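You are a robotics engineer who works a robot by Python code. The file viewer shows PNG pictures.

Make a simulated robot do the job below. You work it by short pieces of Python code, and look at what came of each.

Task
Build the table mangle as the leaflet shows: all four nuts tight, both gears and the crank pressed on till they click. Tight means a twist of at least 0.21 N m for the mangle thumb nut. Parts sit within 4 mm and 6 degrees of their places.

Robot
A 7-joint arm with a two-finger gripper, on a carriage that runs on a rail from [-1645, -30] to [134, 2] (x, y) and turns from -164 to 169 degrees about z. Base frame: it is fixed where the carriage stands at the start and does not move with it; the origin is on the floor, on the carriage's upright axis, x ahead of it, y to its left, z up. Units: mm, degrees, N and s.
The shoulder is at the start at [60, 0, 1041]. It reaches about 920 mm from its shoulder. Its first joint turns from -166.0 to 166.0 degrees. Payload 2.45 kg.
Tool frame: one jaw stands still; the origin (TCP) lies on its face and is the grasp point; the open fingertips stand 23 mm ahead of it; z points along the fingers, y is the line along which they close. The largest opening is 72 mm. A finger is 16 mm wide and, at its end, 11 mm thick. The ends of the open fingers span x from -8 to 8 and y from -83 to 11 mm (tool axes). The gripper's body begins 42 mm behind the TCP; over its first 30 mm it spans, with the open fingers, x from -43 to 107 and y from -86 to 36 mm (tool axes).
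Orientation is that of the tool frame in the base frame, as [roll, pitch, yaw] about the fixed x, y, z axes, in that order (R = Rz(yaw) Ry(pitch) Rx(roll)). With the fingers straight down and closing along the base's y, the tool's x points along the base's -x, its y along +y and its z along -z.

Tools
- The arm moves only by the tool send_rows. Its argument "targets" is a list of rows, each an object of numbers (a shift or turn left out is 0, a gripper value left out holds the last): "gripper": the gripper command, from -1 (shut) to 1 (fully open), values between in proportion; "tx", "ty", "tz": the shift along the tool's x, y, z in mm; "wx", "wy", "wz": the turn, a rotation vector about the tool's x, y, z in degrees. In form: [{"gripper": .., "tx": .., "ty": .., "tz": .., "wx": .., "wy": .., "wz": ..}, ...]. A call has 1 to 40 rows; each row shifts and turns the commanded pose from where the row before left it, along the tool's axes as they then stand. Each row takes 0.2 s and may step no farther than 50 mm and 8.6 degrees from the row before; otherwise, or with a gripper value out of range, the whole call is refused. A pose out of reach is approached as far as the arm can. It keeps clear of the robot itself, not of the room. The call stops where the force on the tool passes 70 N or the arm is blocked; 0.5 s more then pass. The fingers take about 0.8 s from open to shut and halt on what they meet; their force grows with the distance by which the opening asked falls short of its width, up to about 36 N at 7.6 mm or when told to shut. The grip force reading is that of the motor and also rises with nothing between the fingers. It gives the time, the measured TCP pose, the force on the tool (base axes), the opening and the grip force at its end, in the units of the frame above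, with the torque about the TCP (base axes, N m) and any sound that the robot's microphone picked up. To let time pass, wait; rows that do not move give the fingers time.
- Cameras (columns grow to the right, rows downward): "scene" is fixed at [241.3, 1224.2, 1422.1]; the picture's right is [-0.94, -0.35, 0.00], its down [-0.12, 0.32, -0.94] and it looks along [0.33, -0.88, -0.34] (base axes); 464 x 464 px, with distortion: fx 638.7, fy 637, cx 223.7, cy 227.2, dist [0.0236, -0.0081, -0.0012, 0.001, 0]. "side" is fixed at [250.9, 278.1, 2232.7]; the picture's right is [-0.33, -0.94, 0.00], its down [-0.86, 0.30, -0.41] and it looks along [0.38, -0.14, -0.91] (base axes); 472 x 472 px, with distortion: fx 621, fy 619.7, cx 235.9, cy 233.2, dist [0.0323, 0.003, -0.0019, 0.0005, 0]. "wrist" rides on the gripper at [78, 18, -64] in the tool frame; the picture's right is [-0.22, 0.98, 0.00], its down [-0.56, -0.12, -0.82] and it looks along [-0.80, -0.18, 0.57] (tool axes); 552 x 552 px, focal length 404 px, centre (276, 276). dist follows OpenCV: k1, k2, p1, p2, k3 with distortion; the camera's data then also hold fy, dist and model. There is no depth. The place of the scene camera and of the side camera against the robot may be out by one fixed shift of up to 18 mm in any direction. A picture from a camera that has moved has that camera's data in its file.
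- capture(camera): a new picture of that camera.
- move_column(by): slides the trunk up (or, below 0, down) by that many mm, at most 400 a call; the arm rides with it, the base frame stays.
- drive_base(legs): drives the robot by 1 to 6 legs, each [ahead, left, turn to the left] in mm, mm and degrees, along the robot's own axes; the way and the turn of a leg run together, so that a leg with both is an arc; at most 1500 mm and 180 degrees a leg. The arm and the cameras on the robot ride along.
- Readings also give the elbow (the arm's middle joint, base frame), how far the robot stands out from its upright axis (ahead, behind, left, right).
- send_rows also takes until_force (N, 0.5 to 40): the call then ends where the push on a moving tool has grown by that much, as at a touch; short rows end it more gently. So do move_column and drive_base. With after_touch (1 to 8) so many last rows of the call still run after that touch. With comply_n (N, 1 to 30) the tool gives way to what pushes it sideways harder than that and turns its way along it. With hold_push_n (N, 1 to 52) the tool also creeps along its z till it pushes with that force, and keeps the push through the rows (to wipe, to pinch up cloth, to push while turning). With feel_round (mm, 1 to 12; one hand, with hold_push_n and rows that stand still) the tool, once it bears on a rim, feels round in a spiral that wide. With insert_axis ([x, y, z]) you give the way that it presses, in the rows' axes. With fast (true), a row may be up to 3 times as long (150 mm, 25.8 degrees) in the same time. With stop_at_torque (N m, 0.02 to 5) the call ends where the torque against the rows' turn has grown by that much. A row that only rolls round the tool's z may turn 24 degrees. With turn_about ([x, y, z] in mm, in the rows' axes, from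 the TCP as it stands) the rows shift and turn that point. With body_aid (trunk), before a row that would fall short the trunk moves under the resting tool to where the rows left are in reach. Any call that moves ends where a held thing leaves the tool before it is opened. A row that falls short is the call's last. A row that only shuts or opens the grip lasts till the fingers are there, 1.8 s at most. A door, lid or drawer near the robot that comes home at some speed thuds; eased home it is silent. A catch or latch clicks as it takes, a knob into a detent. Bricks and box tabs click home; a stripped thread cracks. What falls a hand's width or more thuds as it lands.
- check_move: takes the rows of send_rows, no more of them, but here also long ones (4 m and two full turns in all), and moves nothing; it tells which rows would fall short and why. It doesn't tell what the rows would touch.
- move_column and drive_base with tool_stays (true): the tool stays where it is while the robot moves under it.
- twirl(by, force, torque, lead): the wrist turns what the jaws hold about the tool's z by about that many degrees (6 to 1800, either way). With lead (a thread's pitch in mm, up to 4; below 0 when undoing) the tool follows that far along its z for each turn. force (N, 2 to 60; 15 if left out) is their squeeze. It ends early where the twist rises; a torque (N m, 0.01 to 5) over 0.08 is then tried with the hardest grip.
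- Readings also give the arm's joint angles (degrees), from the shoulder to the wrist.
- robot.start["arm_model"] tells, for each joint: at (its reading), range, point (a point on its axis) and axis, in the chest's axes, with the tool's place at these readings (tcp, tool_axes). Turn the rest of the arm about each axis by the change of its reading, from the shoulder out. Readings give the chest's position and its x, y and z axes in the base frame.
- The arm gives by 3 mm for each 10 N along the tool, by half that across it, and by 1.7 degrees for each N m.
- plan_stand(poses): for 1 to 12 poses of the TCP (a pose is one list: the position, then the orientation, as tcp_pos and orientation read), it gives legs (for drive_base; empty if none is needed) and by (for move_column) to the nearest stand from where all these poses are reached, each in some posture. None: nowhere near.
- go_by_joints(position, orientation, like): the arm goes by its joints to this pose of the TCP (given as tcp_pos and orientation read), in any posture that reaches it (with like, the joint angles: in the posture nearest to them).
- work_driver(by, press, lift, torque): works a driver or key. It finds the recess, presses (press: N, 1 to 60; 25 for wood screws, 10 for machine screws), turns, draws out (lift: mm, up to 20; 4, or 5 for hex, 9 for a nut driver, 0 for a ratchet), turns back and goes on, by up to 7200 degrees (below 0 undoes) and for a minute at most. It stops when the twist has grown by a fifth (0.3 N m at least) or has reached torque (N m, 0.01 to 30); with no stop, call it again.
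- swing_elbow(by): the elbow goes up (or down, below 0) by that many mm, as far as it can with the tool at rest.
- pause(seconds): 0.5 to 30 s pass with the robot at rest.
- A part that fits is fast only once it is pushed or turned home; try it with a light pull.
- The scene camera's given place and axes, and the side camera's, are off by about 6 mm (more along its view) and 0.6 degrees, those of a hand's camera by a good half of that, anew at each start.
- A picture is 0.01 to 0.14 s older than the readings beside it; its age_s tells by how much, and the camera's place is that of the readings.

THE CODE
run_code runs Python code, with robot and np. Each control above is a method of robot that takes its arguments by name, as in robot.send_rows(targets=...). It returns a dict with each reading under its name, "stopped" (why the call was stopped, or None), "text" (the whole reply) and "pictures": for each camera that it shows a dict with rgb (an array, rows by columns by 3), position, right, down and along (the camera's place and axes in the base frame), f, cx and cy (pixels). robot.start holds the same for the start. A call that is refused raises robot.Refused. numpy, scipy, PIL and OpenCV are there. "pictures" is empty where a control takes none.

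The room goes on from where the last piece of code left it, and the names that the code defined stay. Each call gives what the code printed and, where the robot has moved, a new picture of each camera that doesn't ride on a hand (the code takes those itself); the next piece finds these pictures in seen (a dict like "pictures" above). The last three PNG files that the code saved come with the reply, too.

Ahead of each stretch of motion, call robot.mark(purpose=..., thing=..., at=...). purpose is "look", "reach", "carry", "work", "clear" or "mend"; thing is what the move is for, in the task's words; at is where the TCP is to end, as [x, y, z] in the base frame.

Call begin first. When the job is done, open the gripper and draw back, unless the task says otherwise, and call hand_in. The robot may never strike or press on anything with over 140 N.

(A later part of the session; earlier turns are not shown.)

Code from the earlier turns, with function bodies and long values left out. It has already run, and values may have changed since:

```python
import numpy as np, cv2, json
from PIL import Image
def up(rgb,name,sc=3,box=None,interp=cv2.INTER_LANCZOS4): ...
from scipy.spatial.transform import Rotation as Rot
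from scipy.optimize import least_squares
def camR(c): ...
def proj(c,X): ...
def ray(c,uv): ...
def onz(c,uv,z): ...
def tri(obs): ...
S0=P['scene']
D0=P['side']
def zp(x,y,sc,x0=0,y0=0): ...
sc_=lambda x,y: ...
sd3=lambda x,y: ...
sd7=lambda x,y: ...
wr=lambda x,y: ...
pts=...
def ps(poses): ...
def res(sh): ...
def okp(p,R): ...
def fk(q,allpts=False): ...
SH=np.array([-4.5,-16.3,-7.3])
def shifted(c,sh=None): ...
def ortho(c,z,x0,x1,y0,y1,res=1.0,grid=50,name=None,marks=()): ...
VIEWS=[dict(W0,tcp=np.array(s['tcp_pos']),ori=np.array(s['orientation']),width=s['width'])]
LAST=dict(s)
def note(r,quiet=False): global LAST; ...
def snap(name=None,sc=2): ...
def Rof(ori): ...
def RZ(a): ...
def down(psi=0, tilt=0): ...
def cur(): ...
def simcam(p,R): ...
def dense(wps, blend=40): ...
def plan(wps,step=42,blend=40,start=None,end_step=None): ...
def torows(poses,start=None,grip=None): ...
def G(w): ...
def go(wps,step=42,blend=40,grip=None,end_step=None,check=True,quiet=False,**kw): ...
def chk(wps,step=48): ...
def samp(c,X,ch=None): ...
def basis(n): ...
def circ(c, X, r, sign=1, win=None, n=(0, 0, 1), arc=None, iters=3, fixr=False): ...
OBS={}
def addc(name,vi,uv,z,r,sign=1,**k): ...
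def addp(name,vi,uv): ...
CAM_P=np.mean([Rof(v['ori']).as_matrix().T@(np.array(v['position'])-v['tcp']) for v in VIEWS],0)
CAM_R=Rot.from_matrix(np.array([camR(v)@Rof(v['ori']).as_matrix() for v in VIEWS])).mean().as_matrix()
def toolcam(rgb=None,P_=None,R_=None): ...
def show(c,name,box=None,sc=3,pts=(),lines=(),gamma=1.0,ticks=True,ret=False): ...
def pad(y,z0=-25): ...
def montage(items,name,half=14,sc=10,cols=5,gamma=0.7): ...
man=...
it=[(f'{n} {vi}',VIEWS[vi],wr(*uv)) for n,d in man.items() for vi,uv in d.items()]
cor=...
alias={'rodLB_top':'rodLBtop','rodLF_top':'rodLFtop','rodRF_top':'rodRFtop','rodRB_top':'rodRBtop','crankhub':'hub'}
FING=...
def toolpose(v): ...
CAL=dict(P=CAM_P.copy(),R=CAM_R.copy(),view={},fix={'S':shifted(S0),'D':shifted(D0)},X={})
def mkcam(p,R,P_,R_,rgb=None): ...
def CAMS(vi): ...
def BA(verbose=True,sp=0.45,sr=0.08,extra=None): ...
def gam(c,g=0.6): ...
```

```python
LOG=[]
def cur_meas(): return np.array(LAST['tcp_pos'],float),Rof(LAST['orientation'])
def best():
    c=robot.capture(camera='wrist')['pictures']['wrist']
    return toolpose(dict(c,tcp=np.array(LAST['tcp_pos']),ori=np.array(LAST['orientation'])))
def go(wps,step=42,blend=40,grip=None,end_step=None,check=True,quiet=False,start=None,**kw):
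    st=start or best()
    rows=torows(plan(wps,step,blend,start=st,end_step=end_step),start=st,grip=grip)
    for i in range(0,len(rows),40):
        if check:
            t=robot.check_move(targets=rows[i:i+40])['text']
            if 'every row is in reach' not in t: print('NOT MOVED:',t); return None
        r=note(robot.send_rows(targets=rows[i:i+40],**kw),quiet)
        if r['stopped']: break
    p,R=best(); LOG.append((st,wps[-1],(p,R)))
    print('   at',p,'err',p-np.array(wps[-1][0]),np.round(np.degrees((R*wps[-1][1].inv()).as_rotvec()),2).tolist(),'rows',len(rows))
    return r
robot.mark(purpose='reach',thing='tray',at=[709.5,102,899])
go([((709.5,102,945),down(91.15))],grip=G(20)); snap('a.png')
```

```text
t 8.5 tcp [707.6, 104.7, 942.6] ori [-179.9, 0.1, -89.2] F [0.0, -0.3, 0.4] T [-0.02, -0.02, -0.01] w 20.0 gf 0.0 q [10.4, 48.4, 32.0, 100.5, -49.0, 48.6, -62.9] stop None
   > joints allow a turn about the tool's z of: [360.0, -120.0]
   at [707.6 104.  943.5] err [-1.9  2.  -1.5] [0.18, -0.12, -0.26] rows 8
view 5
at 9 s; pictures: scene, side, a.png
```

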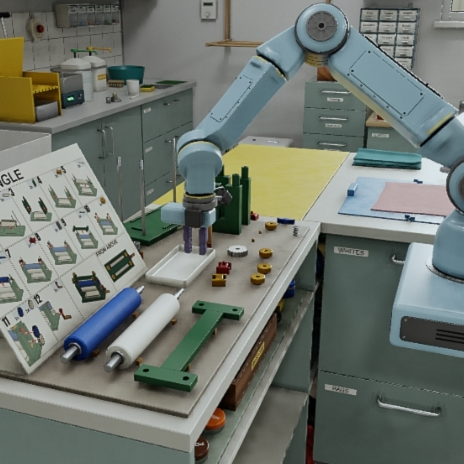

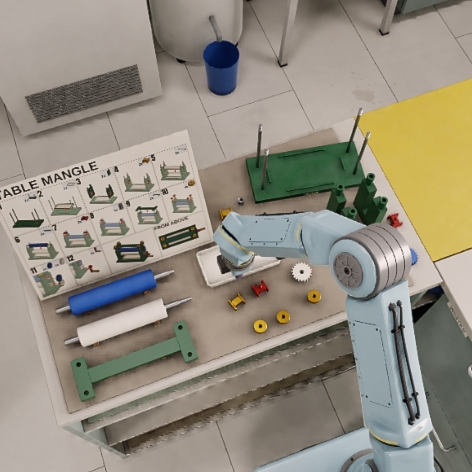

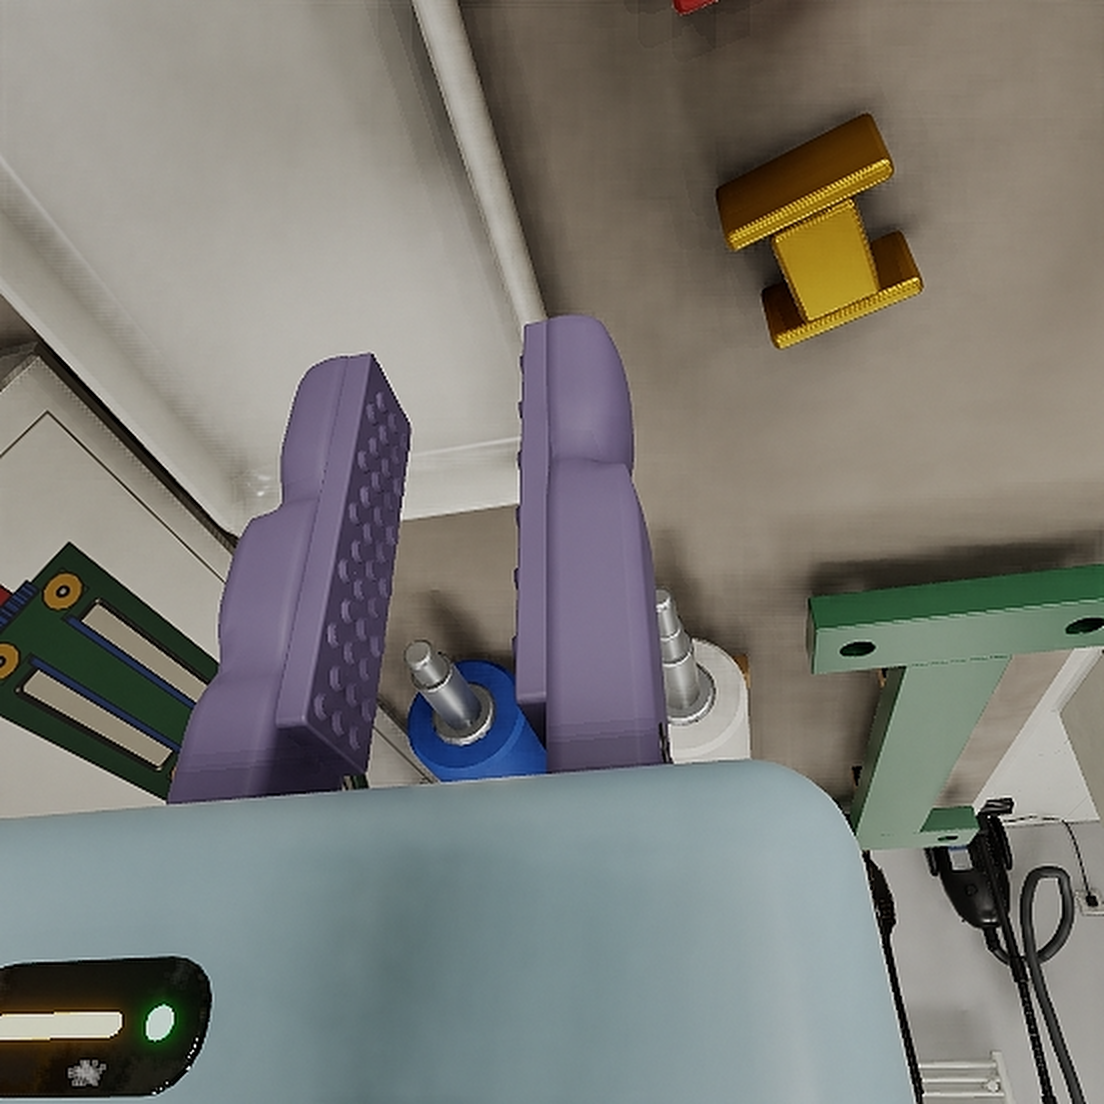

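```python
addc('brRB',5,wr(857,649),891,5); addc('brRF',5,wr(1086,625),891,5)
addp('leaffr',5,wr(48,412)); addp('nutpicL',5,wr(63,592)); addp('brR',5,wr(418,652)); addp('brR',4,wr(708,444)); addp('wrR',4,wr(814,333)); addp('wrR',5,wr(662,598))
FING+=[((8,-20,23),1,wr(372,353)),((-8,-20,23),1,wr(411,428))]
BA(False)
for n in ('brRB','brRF','brR','wrR','matFR','rodLFtop','rodLBtop','rodRFtop','rodRBtop','ch1F','ch1B','ch2F','ch2B'): print(n,CAL['X'][n])
print(CAL['view'][5])
ortho(CAMS(5),889,620,830,30,190,0.15,grid=10,name='a.png');
```

```text
brRB 5 [641.9 260.6 891. ] r 5.05 e 0.13 moved [ 0. -0.]
brRF 5 [578.5 259.  891. ] r 4.96 e 0.14 moved [-0.7  0.3]
cost 231.3 dof 157 mount [-1.9, 2.79, 0.76, -0.12, -0.1, -0.15] sd [0.32, 0.51, 0.57, 0.08, 0.1, 0.08] fing [-0.3, -0.04, 1.32, 0.44]
brRB [640.8 261.9 889.8]
brRF [576.9 260.5 889.8]
brR [772.7 235.3 890.7]
wrR [696.5 218.  891. ]
matFR [ 563.7 -278.4  868.6]
rodLFtop [ 905.9  -33.2 1067.7]
rodLBtop [ 969.5  -43.5 1067.3]
rodRFtop [ 870.9 -261.2 1067.2]
rodRBtop [ 933.1 -270.5 1067.5]
ch1F [ 725.7 -166.8 1018.5]
ch1B [ 790.2 -165.6 1018.2]
ch2F [ 727.2 -242.  1018.5]
ch2B [ 792.2 -240.8 1017.7]
[-0.3 -0.5  0.1 -0.  -0.  -0. ]
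at 9 s; pictures: a.png
```

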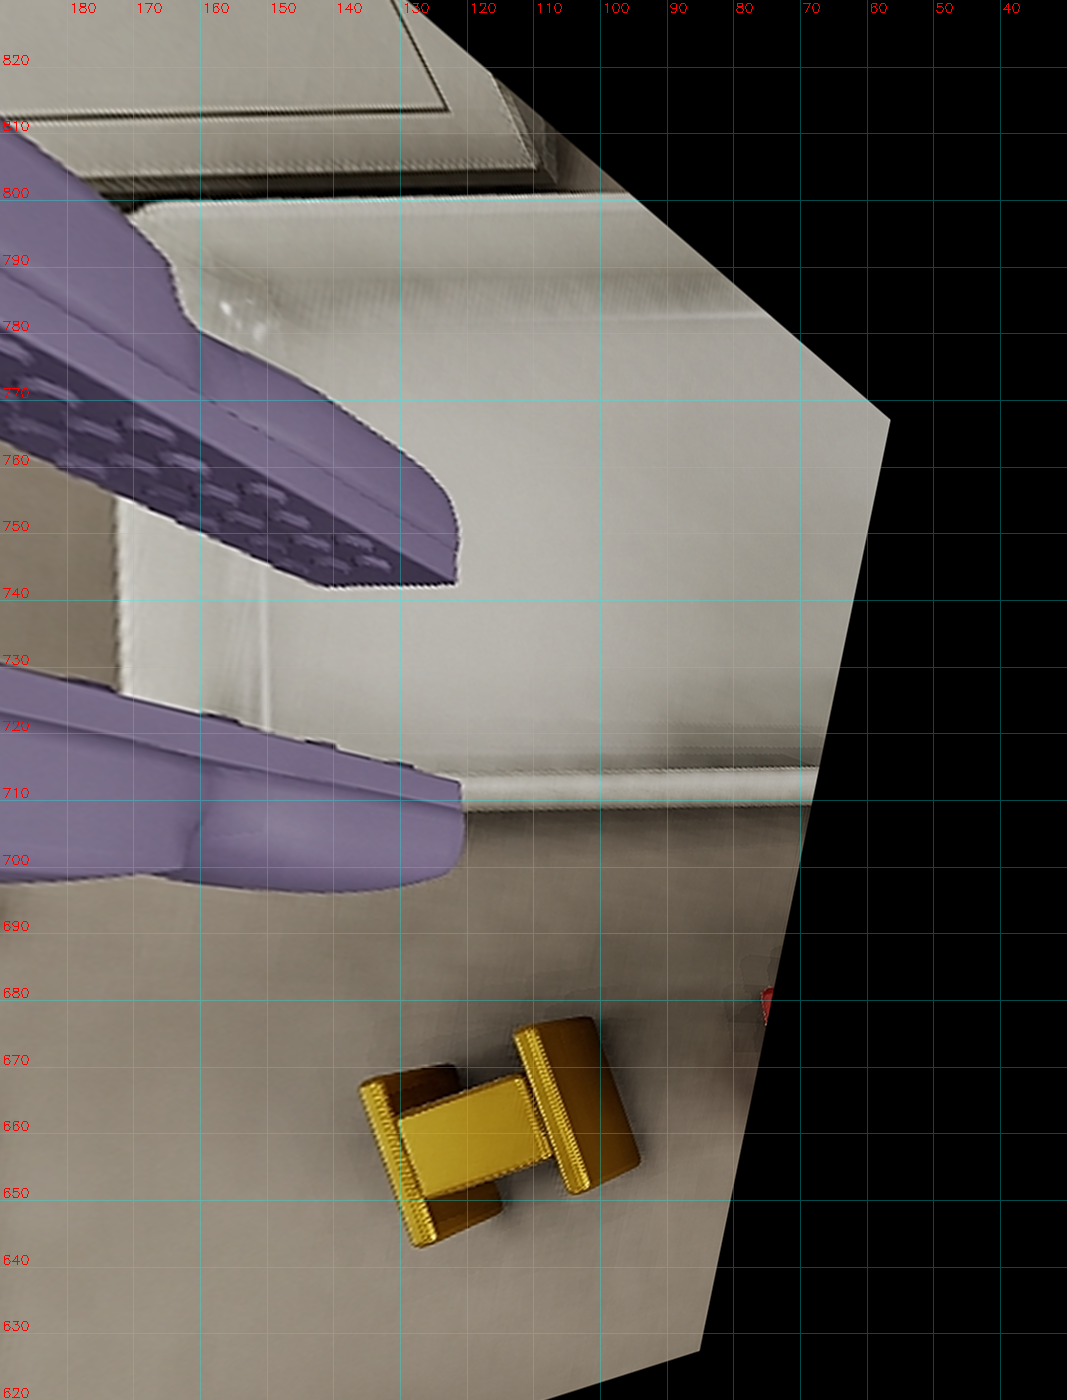

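```python
import io,contextlib
def BAres():
    buf=io.StringIO()
    with contextlib.redirect_stdout(buf): BA(True)
    for l in buf.getvalue().split('\n'):
        if 'rms' in l or 'cost' in l: print(l)
BAres()
tc=toolcam(VIEWS[5]['rgb'],CAL['P'],CAL['R'])
for p,m,u in FING: print(p,proj(tc,p)[0]-u)
show(tc,'a.png',(120,140,330,400),6,lines=[pad(0),pad(-20)],gamma=0.7)
```

```text
cost 231.3 dof 157 mount [-1.9, 2.79, 0.76, -0.12, -0.1, -0.15] sd [0.32, 0.51, 0.57, 0.08, 0.1, 0.08] fing [-0.3, -0.04, 1.32, 0.44]
0 rms 0.16 [-0.08, 0.22, -0.2, -0.0, 0.04, 0.02] []
1 rms 0.17 [0.49, 0.12, -0.18, -0.01, -0.02, 0.01] []
2 rms 0.15 [-0.29, -0.6, 0.29, -0.07, -0.0, -0.04] []
3 rms 1.04 [-0.05, 0.48, 0.15, 0.06, -0.0, 0.03] [('nutpicL', [0.4, -5.2])]
4 rms 1.01 [0.22, 0.32, -0.18, 0.07, 0.02, 0.02] [('nutpicL', [4.2, -0.1])]
5 rms 5.56 [-0.28, -0.53, 0.14, -0.03, -0.04, -0.01] [('nutpicL', [-19.2, -0.0])]
S rms 0.29  [('hub', [1.1, 0.4])]
D rms 0.26  [('matFR', [1.0, -0.4])]
F rms 0.22  
(8, 0, 23) [-5.1  0.3]
(8, -39.9, 23) [ 1.2 -1.4]
(-8, -39.9, 23) [1.7 0.3]
(8, -72.1, 23) [ 0.6 -1. ]
(-8, -72.1, 23) [1.9 0.3]
(8, -20, 23) [ 0.7 -1.5]
(-8, -20, 23) [1.7 0.5]
at 9 s; pictures: a.png
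```

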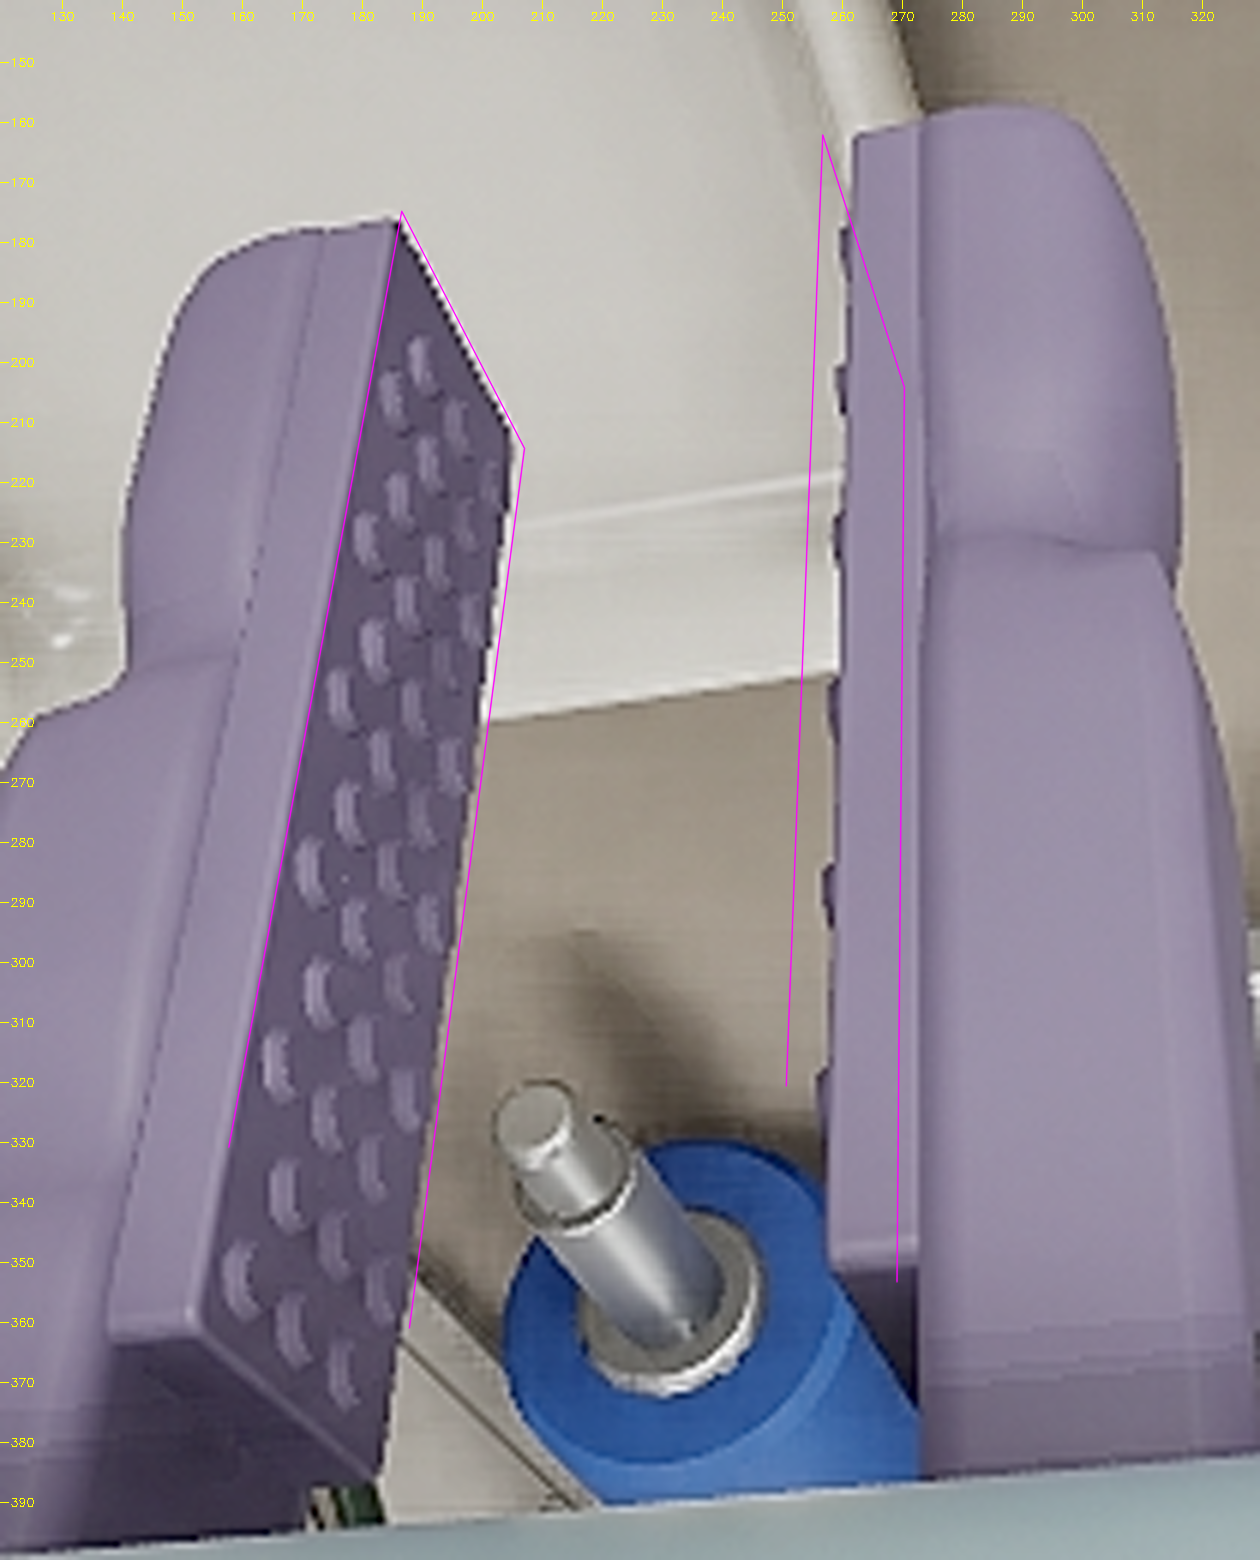

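```python
del OBS['nutpicL'][5]
import inspect
BAres()
print(CAL['P'])
go([((709.5,102,898.5),down(91.15))],step=25)
r=note(robot.send_rows(targets=[dict(gripper=-1)]))
snap('a.png'); print(best()[0])
```

```text
cost 84.8 dof 155 mount [-1.93, 2.67, 0.77, -0.13, -0.11, -0.14] sd [0.32, 0.51, 0.57, 0.08, 0.1, 0.08] fing [-0.31, -0.04, 1.22, 0.54]
0 rms 0.16 [-0.06, 0.24, -0.2, 0.0, 0.04, 0.01] []
1 rms 0.17 [0.49, 0.12, -0.18, -0.0, -0.02, 0.0] []
2 rms 0.15 [-0.29, -0.6, 0.27, -0.07, 0.0, -0.04] []
3 rms 0.17 [-0.05, 0.42, 0.2, 0.06, -0.01, -0.01] []
4 rms 0.25 [0.18, 0.19, -0.14, 0.04, 0.01, 0.01] []
5 rms 0.19 [-0.28, -0.38, 0.06, -0.03, -0.02, 0.04] []
S rms 0.29  [('hub', [1.1, 0.4])]
D rms 0.25  [('matFR', [1.0, -0.4])]
F rms 0.21  
[ 76.2  20.1 -63.8]
t 9.6 tcp [713.7, 99.5, 898.5] ori [180.0, 0.2, -88.7] F [-0.6, 0.4, 0.4] T [0.05, -0.04, 0.01] w 20.0 gf 0.1 q [8.9, 53.2, 29.2, 99.5, -50.6, 44.1, -60.5] stop None
   > joints allow a turn about the tool's z of: [360.0, -120.0]
   at [713.9  99.6 899.4] err [ 4.4 -2.4  0.9] [0.14, -0.01, 0.18] rows 3
t 10.3 tcp [713.8, 99.4, 898.3] ori [180.0, 0.1, -88.7] F [0.9, -0.4, -0.4] T [-0.02, 0.01, 0.0] w 2.9 gf 32.7 q [8.9, 53.2, 29.2, 99.5, -50.6, 44.1, -60.5] stop None
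   > mean force: [0.32, -0.05, 0.07]
   > joints allow a turn about the tool's z of: [360.0, -120.0]
view 6
[714.   99.5 899.2]
at 10 s; pictures: scene, side, a.png
```

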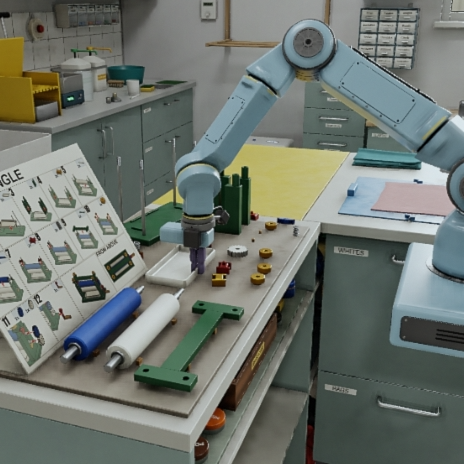

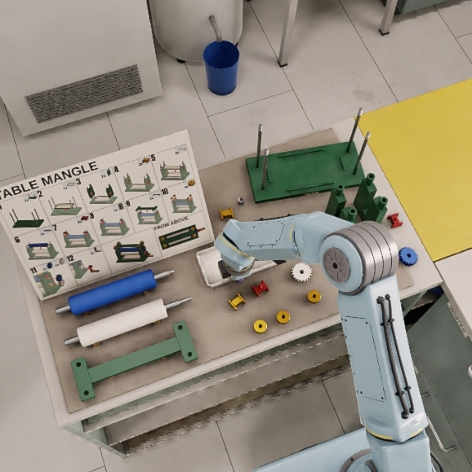

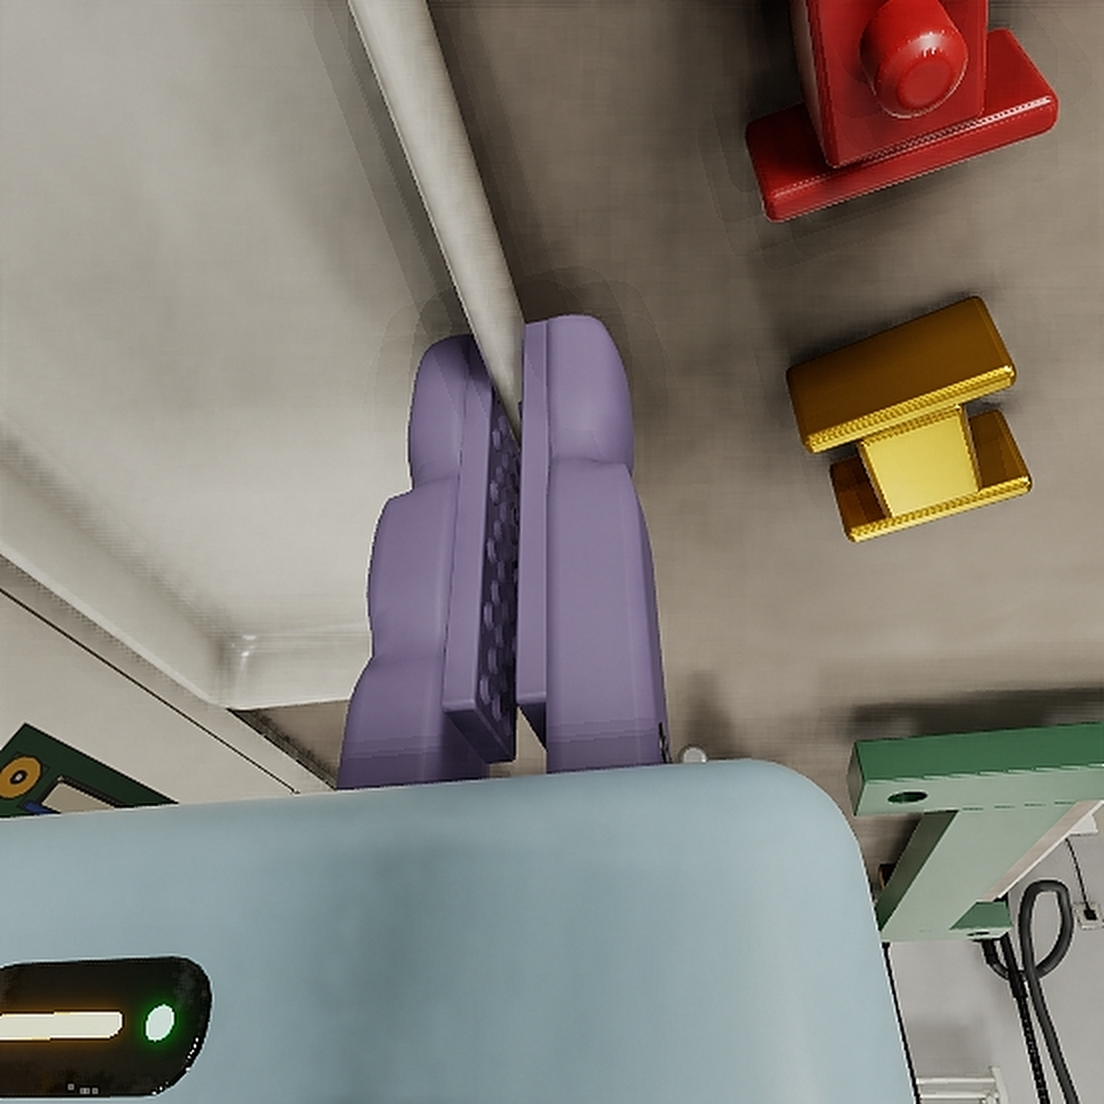

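```python
addc('brRB',6,wr(907,797),890,5); addp('red1peg',6,wr(922,80)); addp('wrR',6,wr(694,759))
BAres()
ortho(CAMS(6),888.5,620,830,30,190,0.15,grid=10,name='a.png');
print(CAMS(6)['tp'],CAL['X']['red1peg'])
```

```text
brRB 6 [641.6 262.4 890. ] r 5.04 e 0.15 moved [-0. -0.]
cost 95.8 dof 161 mount [-1.89, 2.87, 0.91, -0.09, -0.16, -0.13] sd [0.29, 0.49, 0.56, 0.08, 0.1, 0.07] fing [-0.3, -0.05, 1.35, 0.4]
0 rms 0.16 [-0.09, 0.25, -0.23, 0.01, 0.05, 0.02] []
1 rms 0.17 [0.5, 0.12, -0.17, 0.0, -0.02, 0.0] []
2 rms 0.15 [-0.3, -0.58, 0.29, -0.06, -0.0, -0.04] []
3 rms 0.18 [0.01, 0.47, 0.23, 0.07, -0.02, -0.0] []
4 rms 0.24 [0.31, 0.18, -0.1, 0.04, -0.0, 0.0] []
5 rms 0.19 [0.16, -0.45, 0.08, -0.03, -0.03, 0.02] []
6 rms 0.53 [-0.59, -0.0, -0.1, -0.01, -0.01, 0.02] [('wrR', [1.3, 0.0])]
S rms 0.29  [('hub', [1.1, 0.4])]
D rms 0.26  [('matFR', [1.0, -0.4])]
F rms 0.21  
[713.4  99.5 899.1] [671.   60.6 892.4]
at 10 s; pictures: a.png
```

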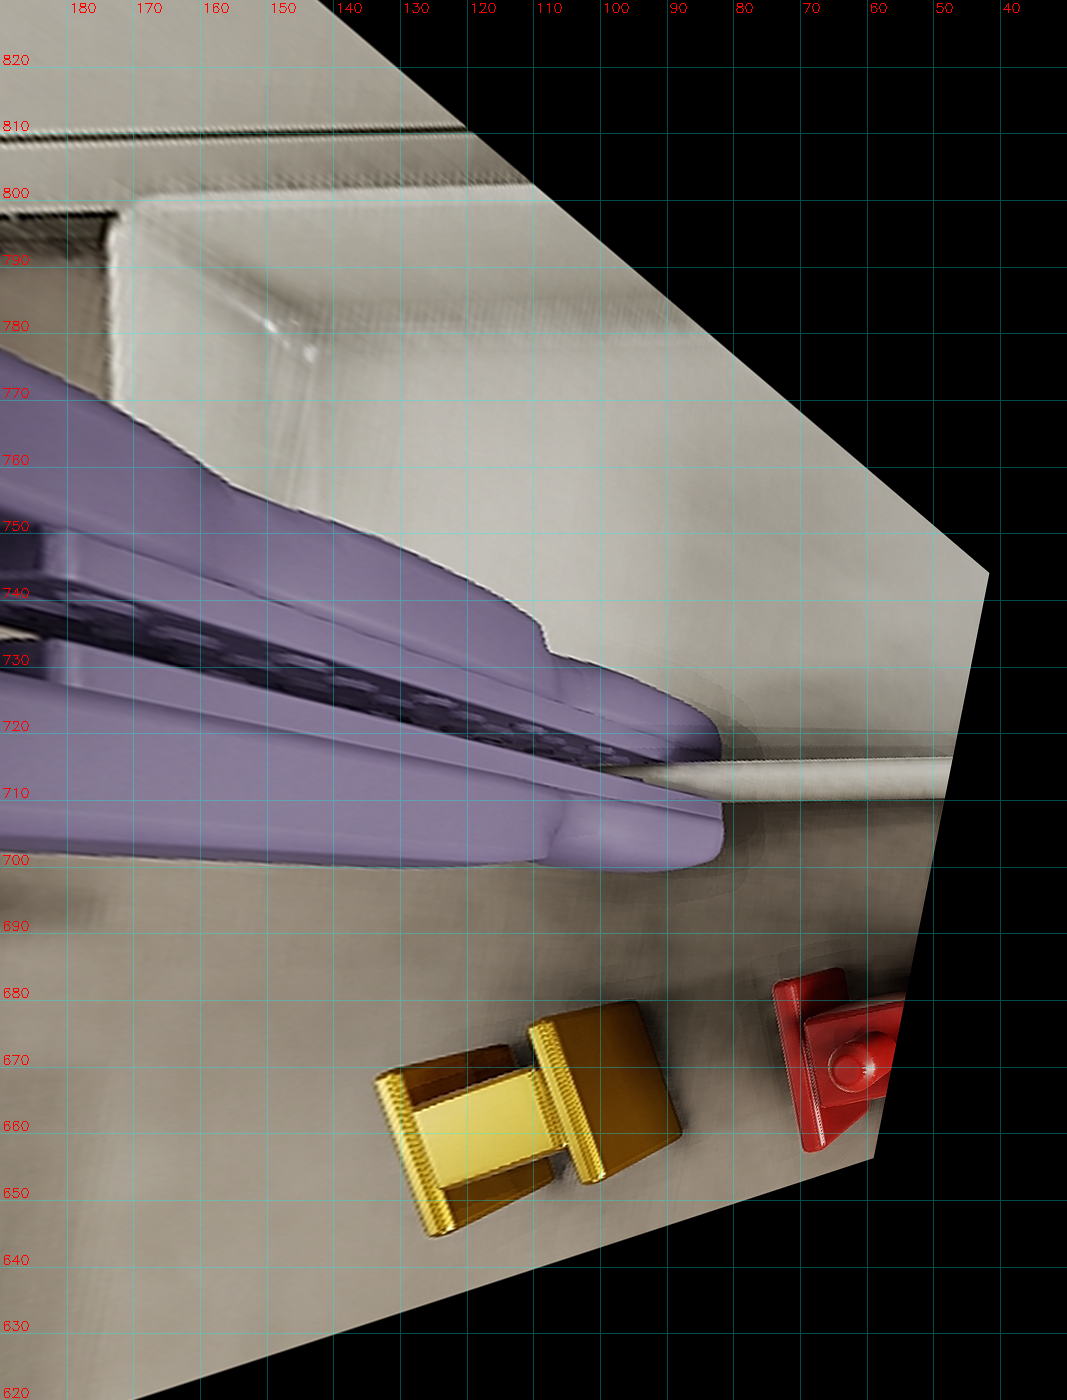

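```python
p,R=best()
CMD=[p+np.array([-1.3,1.6,-1.4]),Rot.from_rotvec(np.radians([0.12,0.04,-0.12]))*R]
LOG=[]
def apply_rows(st,rows):
    p,R=st
    for w in rows:
        p=p+R.apply([w.get(k,0) for k in('tx','ty','tz')]); R=R*Rot.from_rotvec(np.radians([w.get(k,0) for k in('wx','wy','wz')]))
    return [p,R]
def dev(pr=True):
    p,R=best(); e=p-CMD[0]; w=np.degrees((R*CMD[1].inv()).as_rotvec())
    if pr: print('   at',p,'cmd',CMD[0],'dev',e,w.round(2).tolist())
    return e,w
def rows_(rows,quiet=False,**kw):
    global CMD
    q0_=np.array(LAST['joint angles']); r=note(robot.send_rows(targets=rows,**kw),quiet)
    if r['stopped'] or kw.get('comply_n') or kw.get('hold_push_n'): CMD=list(best()); print('   (cmd reset to measured)')
    else: CMD=apply_rows(CMD,rows)
    e,w=dev(not quiet); LOG.append(dict(q0=q0_,q=np.array(r['joint angles']),e=e,w=w,rows=rows,F=r['contact_force'],stopped=r['stopped']))
    return r
def go(wps,step=42,blend=40,grip=None,end_step=None,check=True,quiet=False,rel=False,tail=0,**kw):
    # rel: aim from the measured pose (takes the present tracking error into account)
    st=tuple(best()) if rel else tuple(CMD)
    rows=torows(plan(wps,step,blend,start=st,end_step=end_step),start=st,grip=grip)+[{}]*tail
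    for i in range(0,len(rows),40):
        if check:
            t=robot.check_move(targets=rows[i:i+40])['text']
            if 'every row is in reach' not in t: print('NOT MOVED:',t); return None
        r=rows_(rows[i:i+40],quiet,**kw)
        if r['stopped']: break
    p,R=best(); print('   to aim',p-np.array(wps[-1][0]),np.round(np.degrees((R*wps[-1][1].inv()).as_rotvec()),2).tolist(),'rows',len(rows))
    return r
def note(r,quiet=False):
    global LAST
    LAST=r
    if not quiet:
        print('t',r.get('clock'),'F',r['contact_force'],'T',r['ft_torque'],'w',r['width'],'gf',r['gripper_force'],'q',r['joint angles'],'stop',r['stopped'])
        known=('clock','tcp_pos','orientation','contact_force','ft_torque','width','gripper_force','joint angles','elbow','trunk travel','robot x, y','stands out','chest','joints allow')
        for l in r['text'].split('\n'):
            if not l.startswith(known): print('   >',l)
    return r
def baseframe(LF,LB,RF,RB):
    c=(LF+LB+RF+RB)/4; u=(LF+LB-RF-RB)[:2]; v=(LB+RB-LF-RF)[:2]
    uu=u/np.linalg.norm(u); vv=v/np.linalg.norm(v); d=uu*0.93+0.07*np.array([-vv[1],vv[0]])
    return np.array([c[0],c[1],0.]),float(np.degrees(np.arctan2(-d[0],d[1])))
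X=CAL['X']; BC,BY=baseframe(X['rodLFtop'],X['rodLBtop'],X['rodRFtop'],X['rodRBtop']); print(BC,BY)
def B(u,v,z): return BC+RZ(BY).apply([v,u,z])
def inB(p): q=RZ(BY).inv().apply(np.array(p)-BC); return np.array([q[1],q[0],q[2]])
Rt=down(90+BY)
robot.mark(purpose='carry',thing='tray',at=B(17,-44.5,916).tolist())
go([((712,100,1000),down(91)),((740,30,1070),down(88)),(B(17,-115,1070),Rt),(B(17,-44.5,1040),Rt),(B(17,-44.5,945),Rt)],blend=35)
snap('a.png')
```

```text
[ 920.  -152.3    0. ] -8.933583935477289
t 13.8 F [0.7, 0.9, -0.2] T [0.03, 0.01, 0.03] w 2.9 gf 32.8 q [20.3, 70.0, 28.6, 45.9, -52.4, 82.3, -103.7] stop None
   at [ 878.3 -128.4  943.8] cmd [ 878.7 -128.6  945. ] dev [-0.4  0.2 -1.2] [0.05, 0.2, 0.33]
   to aim [-0.4  0.2 -1.2] [0.05, 0.2, 0.33] rows 15
view 7
at 14 s; pictures: scene, side, a.png
```

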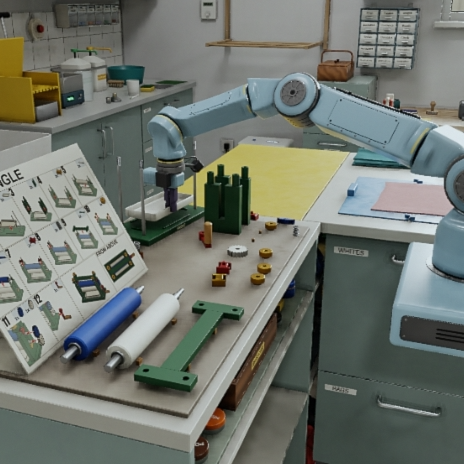

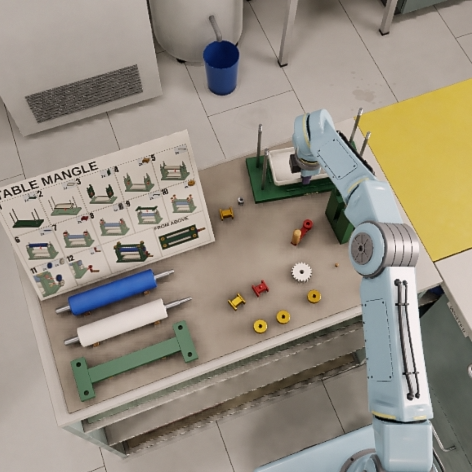

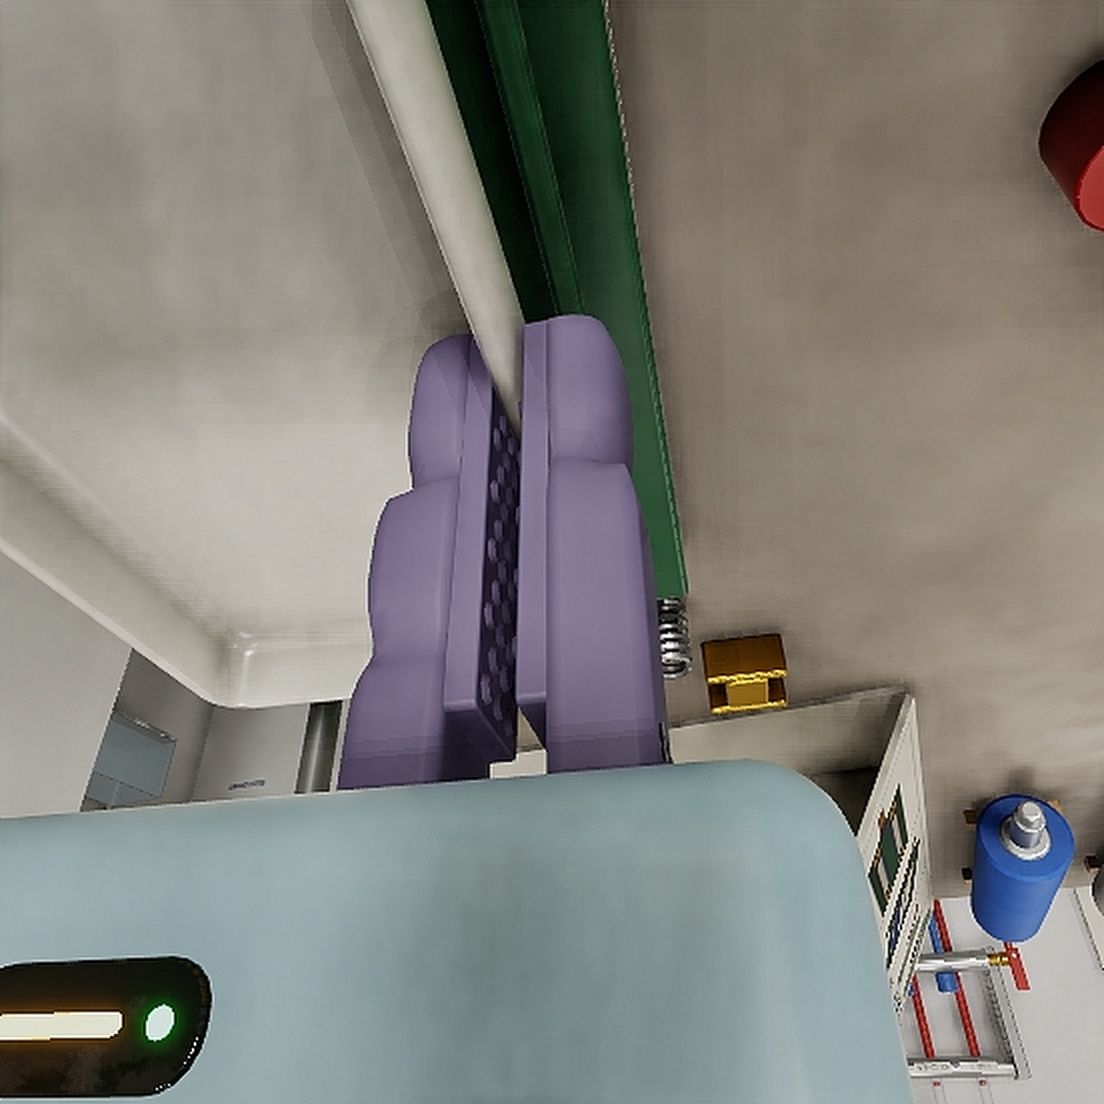

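```python
addp('baseFLtop',7,wr(688,597)); addp('brR',7,wr(1030,810))
BAres(); X=CAL['X']; BC,BY=baseframe(X['rodLFtop'],X['rodLBtop'],X['rodRFtop'],X['rodRBtop']); print(BC,BY,inB(X['baseFLtop']),inB(X['baseFLbot']))
def rod(u,v,c,z0=886,z1=1067.5,r=4):
    d=B(u,v,0)-c['position']; d[2]=0; n=np.cross(d,[0,0,1]); n/=np.linalg.norm(n)
    return [[B(u,v,z0)+n*r*k,B(u,v,z1)+n*r*k] for k in(-1,1)]
c=CAMS(7)
show(c,'a.png',(120,0,400,410),4,gamma=0.5,lines=[[B(-20,-60,886),B(140,-60,886),B(140,60,886)],[B(-20,-46,890),B(58,-46,890)],[B(-20,-49,890),B(58,-49,890)],[B(-20,-46,886),B(58,-46,886)]]+rod(115,-32,c,886,960))
print(inB(c['tp']))
```

```text
cost 99.2 dof 165 mount [-1.76, 2.75, 0.88, -0.13, -0.19, -0.18] sd [0.27, 0.48, 0.55, 0.07, 0.08, 0.07] fing [-0.29, -0.05, 1.33, 0.42]
0 rms 0.16 [-0.04, 0.23, -0.26, 0.01, 0.04, 0.01] []
1 rms 0.18 [0.5, 0.14, -0.15, 0.01, -0.03, 0.01] []
2 rms 0.17 [-0.32, -0.58, 0.29, -0.06, -0.0, -0.03] []
3 rms 0.17 [0.03, 0.49, 0.23, 0.05, -0.01, -0.02] []
4 rms 0.25 [0.31, 0.1, -0.08, 0.04, -0.0, -0.02] []
5 rms 0.16 [0.19, -0.36, 0.08, -0.02, -0.03, 0.01] []
6 rms 0.53 [-0.58, 0.09, -0.08, -0.01, -0.01, 0.02] [('wrR', [1.3, 0.0])]
7 rms 0.10 [-0.08, -0.11, -0.02, 0.01, 0.01, 0.04] []
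S rms 0.30  [('hub', [1.2, 0.3])]
D rms 0.26  [('matFR', [1.0, -0.5])]
F rms 0.22  
[ 919.5 -151.9    0. ] -8.931393092105317 [137.9 -61.4 887.7] [138.7 -61.1 872.7]
[ 16.7 -44.4 943.8]
at 14 s; pictures: a.png
```

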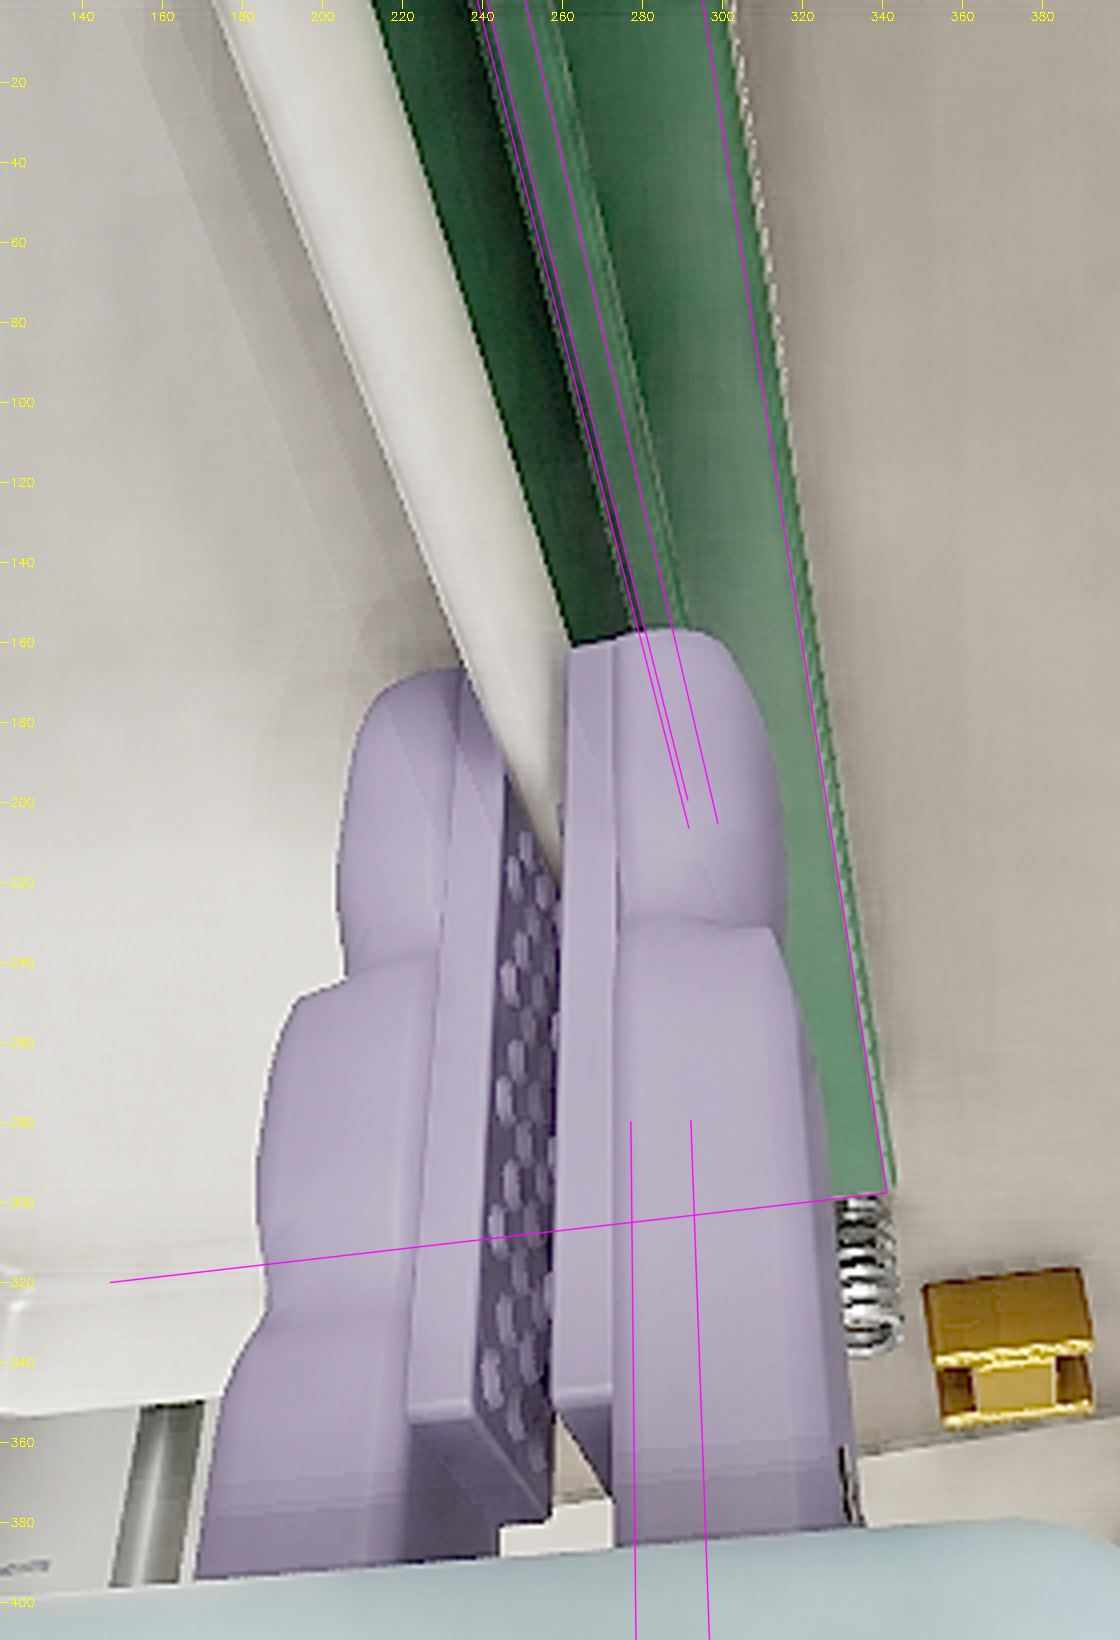

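```python
r=go([(B(17,-44.6,912),Rt)],step=12,end_step=3,until_force=4)
print(inB(best()[0])); snap('a.png')
```

```text
t 15.8 F [-0.9, 0.8, 1.1] T [0.13, -0.04, -0.02] w 2.9 gf 33.1 q [20.2, 72.2, 28.4, 46.0, -51.9, 79.3, -102.4] stop stopped in row 4: the force on the tool changed by as much as was asked; the commanded pose now lies on the row's line, as far along as the tool got
   > stopped in row 4: the force on the tool changed by as much as was asked; the commanded pose now lies on the row's line, as far along as the tool got
   (cmd reset to measured)
   at [ 878.1 -128.8  917.1] cmd [ 878.1 -128.8  917.1] dev [0. 0. 0.] [0.0, 0.0, 0.0]
   to aim [-0.  -0.7  5.1] [0.22, 0.1, 0.29] rows 4
[ 16.3 -44.5 917.1]
view 8
at 16 s; pictures: scene, side, a.png
```

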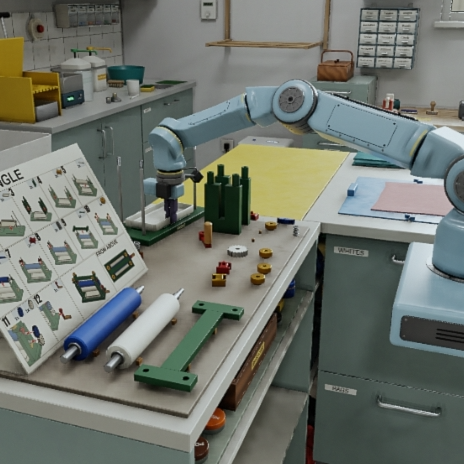

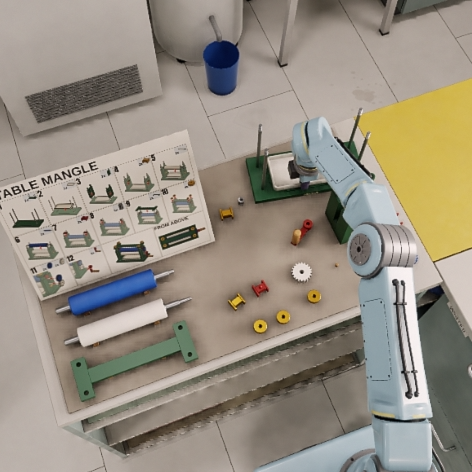

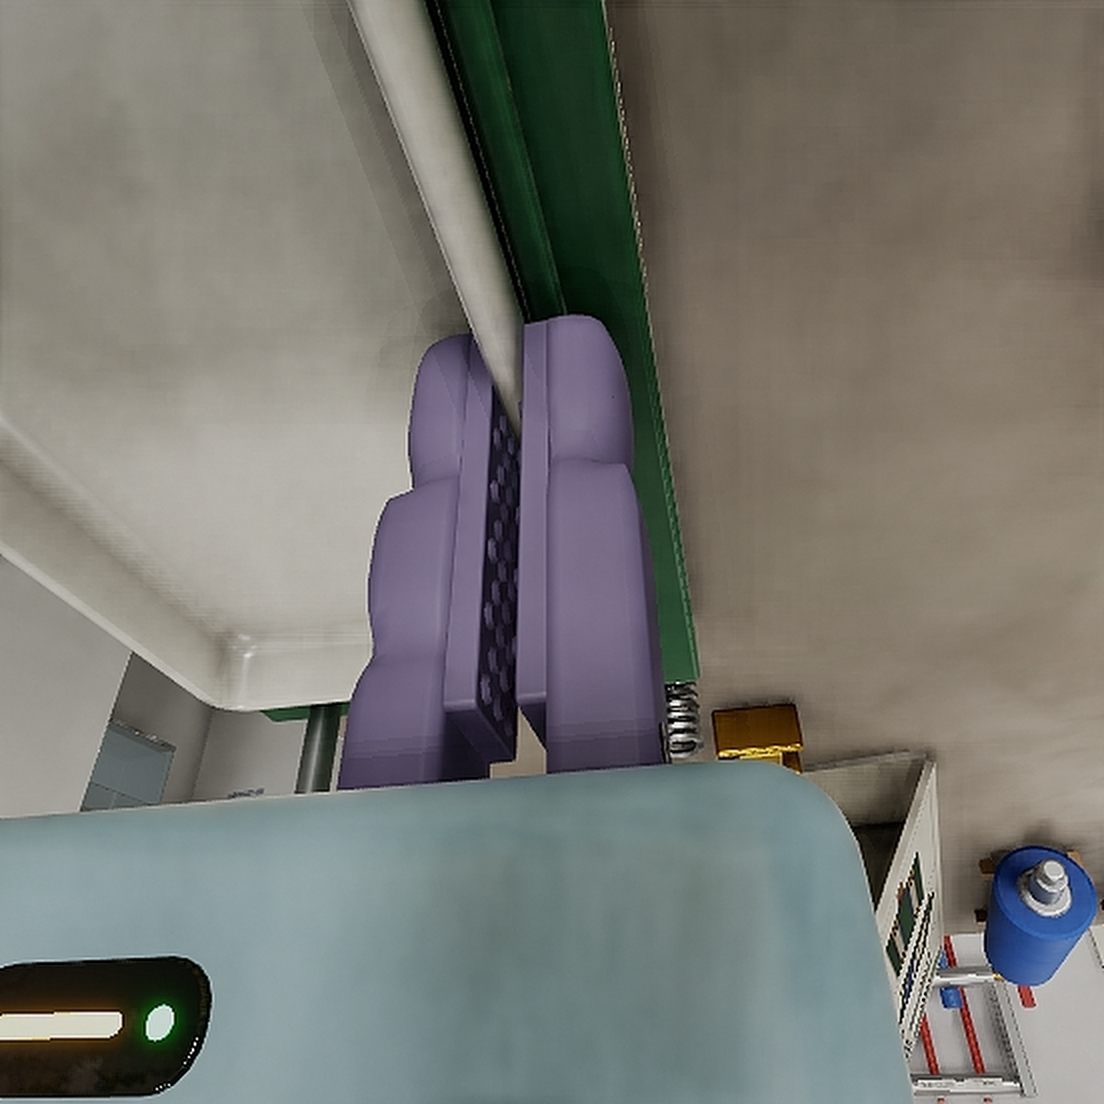

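```python
def rows_(rows,quiet=False,**kw):
    global CMD
    q0_=np.array(LAST['joint angles']); r=note(robot.send_rows(targets=rows,**kw),quiet)
    import re
    m=re.search(r'stopped in row (\d+)',r['stopped'] or '')
    if kw.get('comply_n') or kw.get('hold_push_n') or (r['stopped'] and not (m and "row's line" in r['stopped'])):
        CMD=list(best()); print('   (cmd reset to measured)')
    elif m:
        k=int(m.group(1)); a=apply_rows(CMD,rows[:k-1]); b=apply_rows(a,rows[k-1:k]); p,R=best(); d=b[0]-a[0]
        t=(p-a[0])@d/(d@d) if d@d>1e-6 else 0
        CMD=[a[0]+t*d,a[1]*Rot.from_rotvec((a[1].inv()*b[1]).as_rotvec()*np.clip(t,0,1))]
        if kw.get('after_touch'): print('   (after_touch: cmd approximate)')
    else: CMD=apply_rows(CMD,rows)
    e,w=dev(not quiet); LOG.append(dict(q0=q0_,q=np.array(r['joint angles']),e=e,w=w,rows=rows,F=r['contact_force'],stopped=r['stopped']))
    return r
CMD=[np.array([878.2,-128.1,917.1]),Rt]
def ring(X,r,n=(0,0,1),k=48):
    a,b=basis(n); t=np.linspace(0,2*np.pi,k); return np.array(X)+r*(np.cos(t)[:,None]*a+np.sin(t)[:,None]*b)
X=CAL['X']; print(X['hub'])
print(tri([(CAMS(0),wr(1030,571)),(CAMS(1),wr(1090,430)),(CAMS(2),wr(1049,346)),(CAMS(4),wr(44,34))]))
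for vi in (1,2,3): print(circ(CAMS(vi),X['hub'],11,0,win=2.5))
ims=[ortho(gam(CAMS(vi)),X['hub'][2],730,810,-125,-35,0.15,grid=10) for vi in (1,2,3)]
Image.fromarray(np.hstack(ims)).save('a.png')
ims=[ortho(gam(CAMS(vi)),z,695,750,-335,-275,0.1,grid=10) for vi,z in ((3,882),('D',882))]
Image.fromarray(np.hstack(ims)).save('b.png')
show(CAMS(3),'c.png',(20,70,220,300),7,gamma=0.55)
```

```text
[ 784.  -101.5  885.5]
(array([754.5, -59.2, 926.2]), [1.0, 0.9, 0.5, 1.0])
(array([ 783.4, -101.5,  885.5]), np.float64(10.965621759591778), 0.18737198599269878)
(array([ 783.6, -101.5,  885.5]), np.float64(10.941335268555397), 0.13869943957285802)
(array([ 783.6, -102.4,  885.5]), np.float64(10.430104568105563), 0.5708158498355704)
at 16 s; pictures: a.png, b.png, c.png
```

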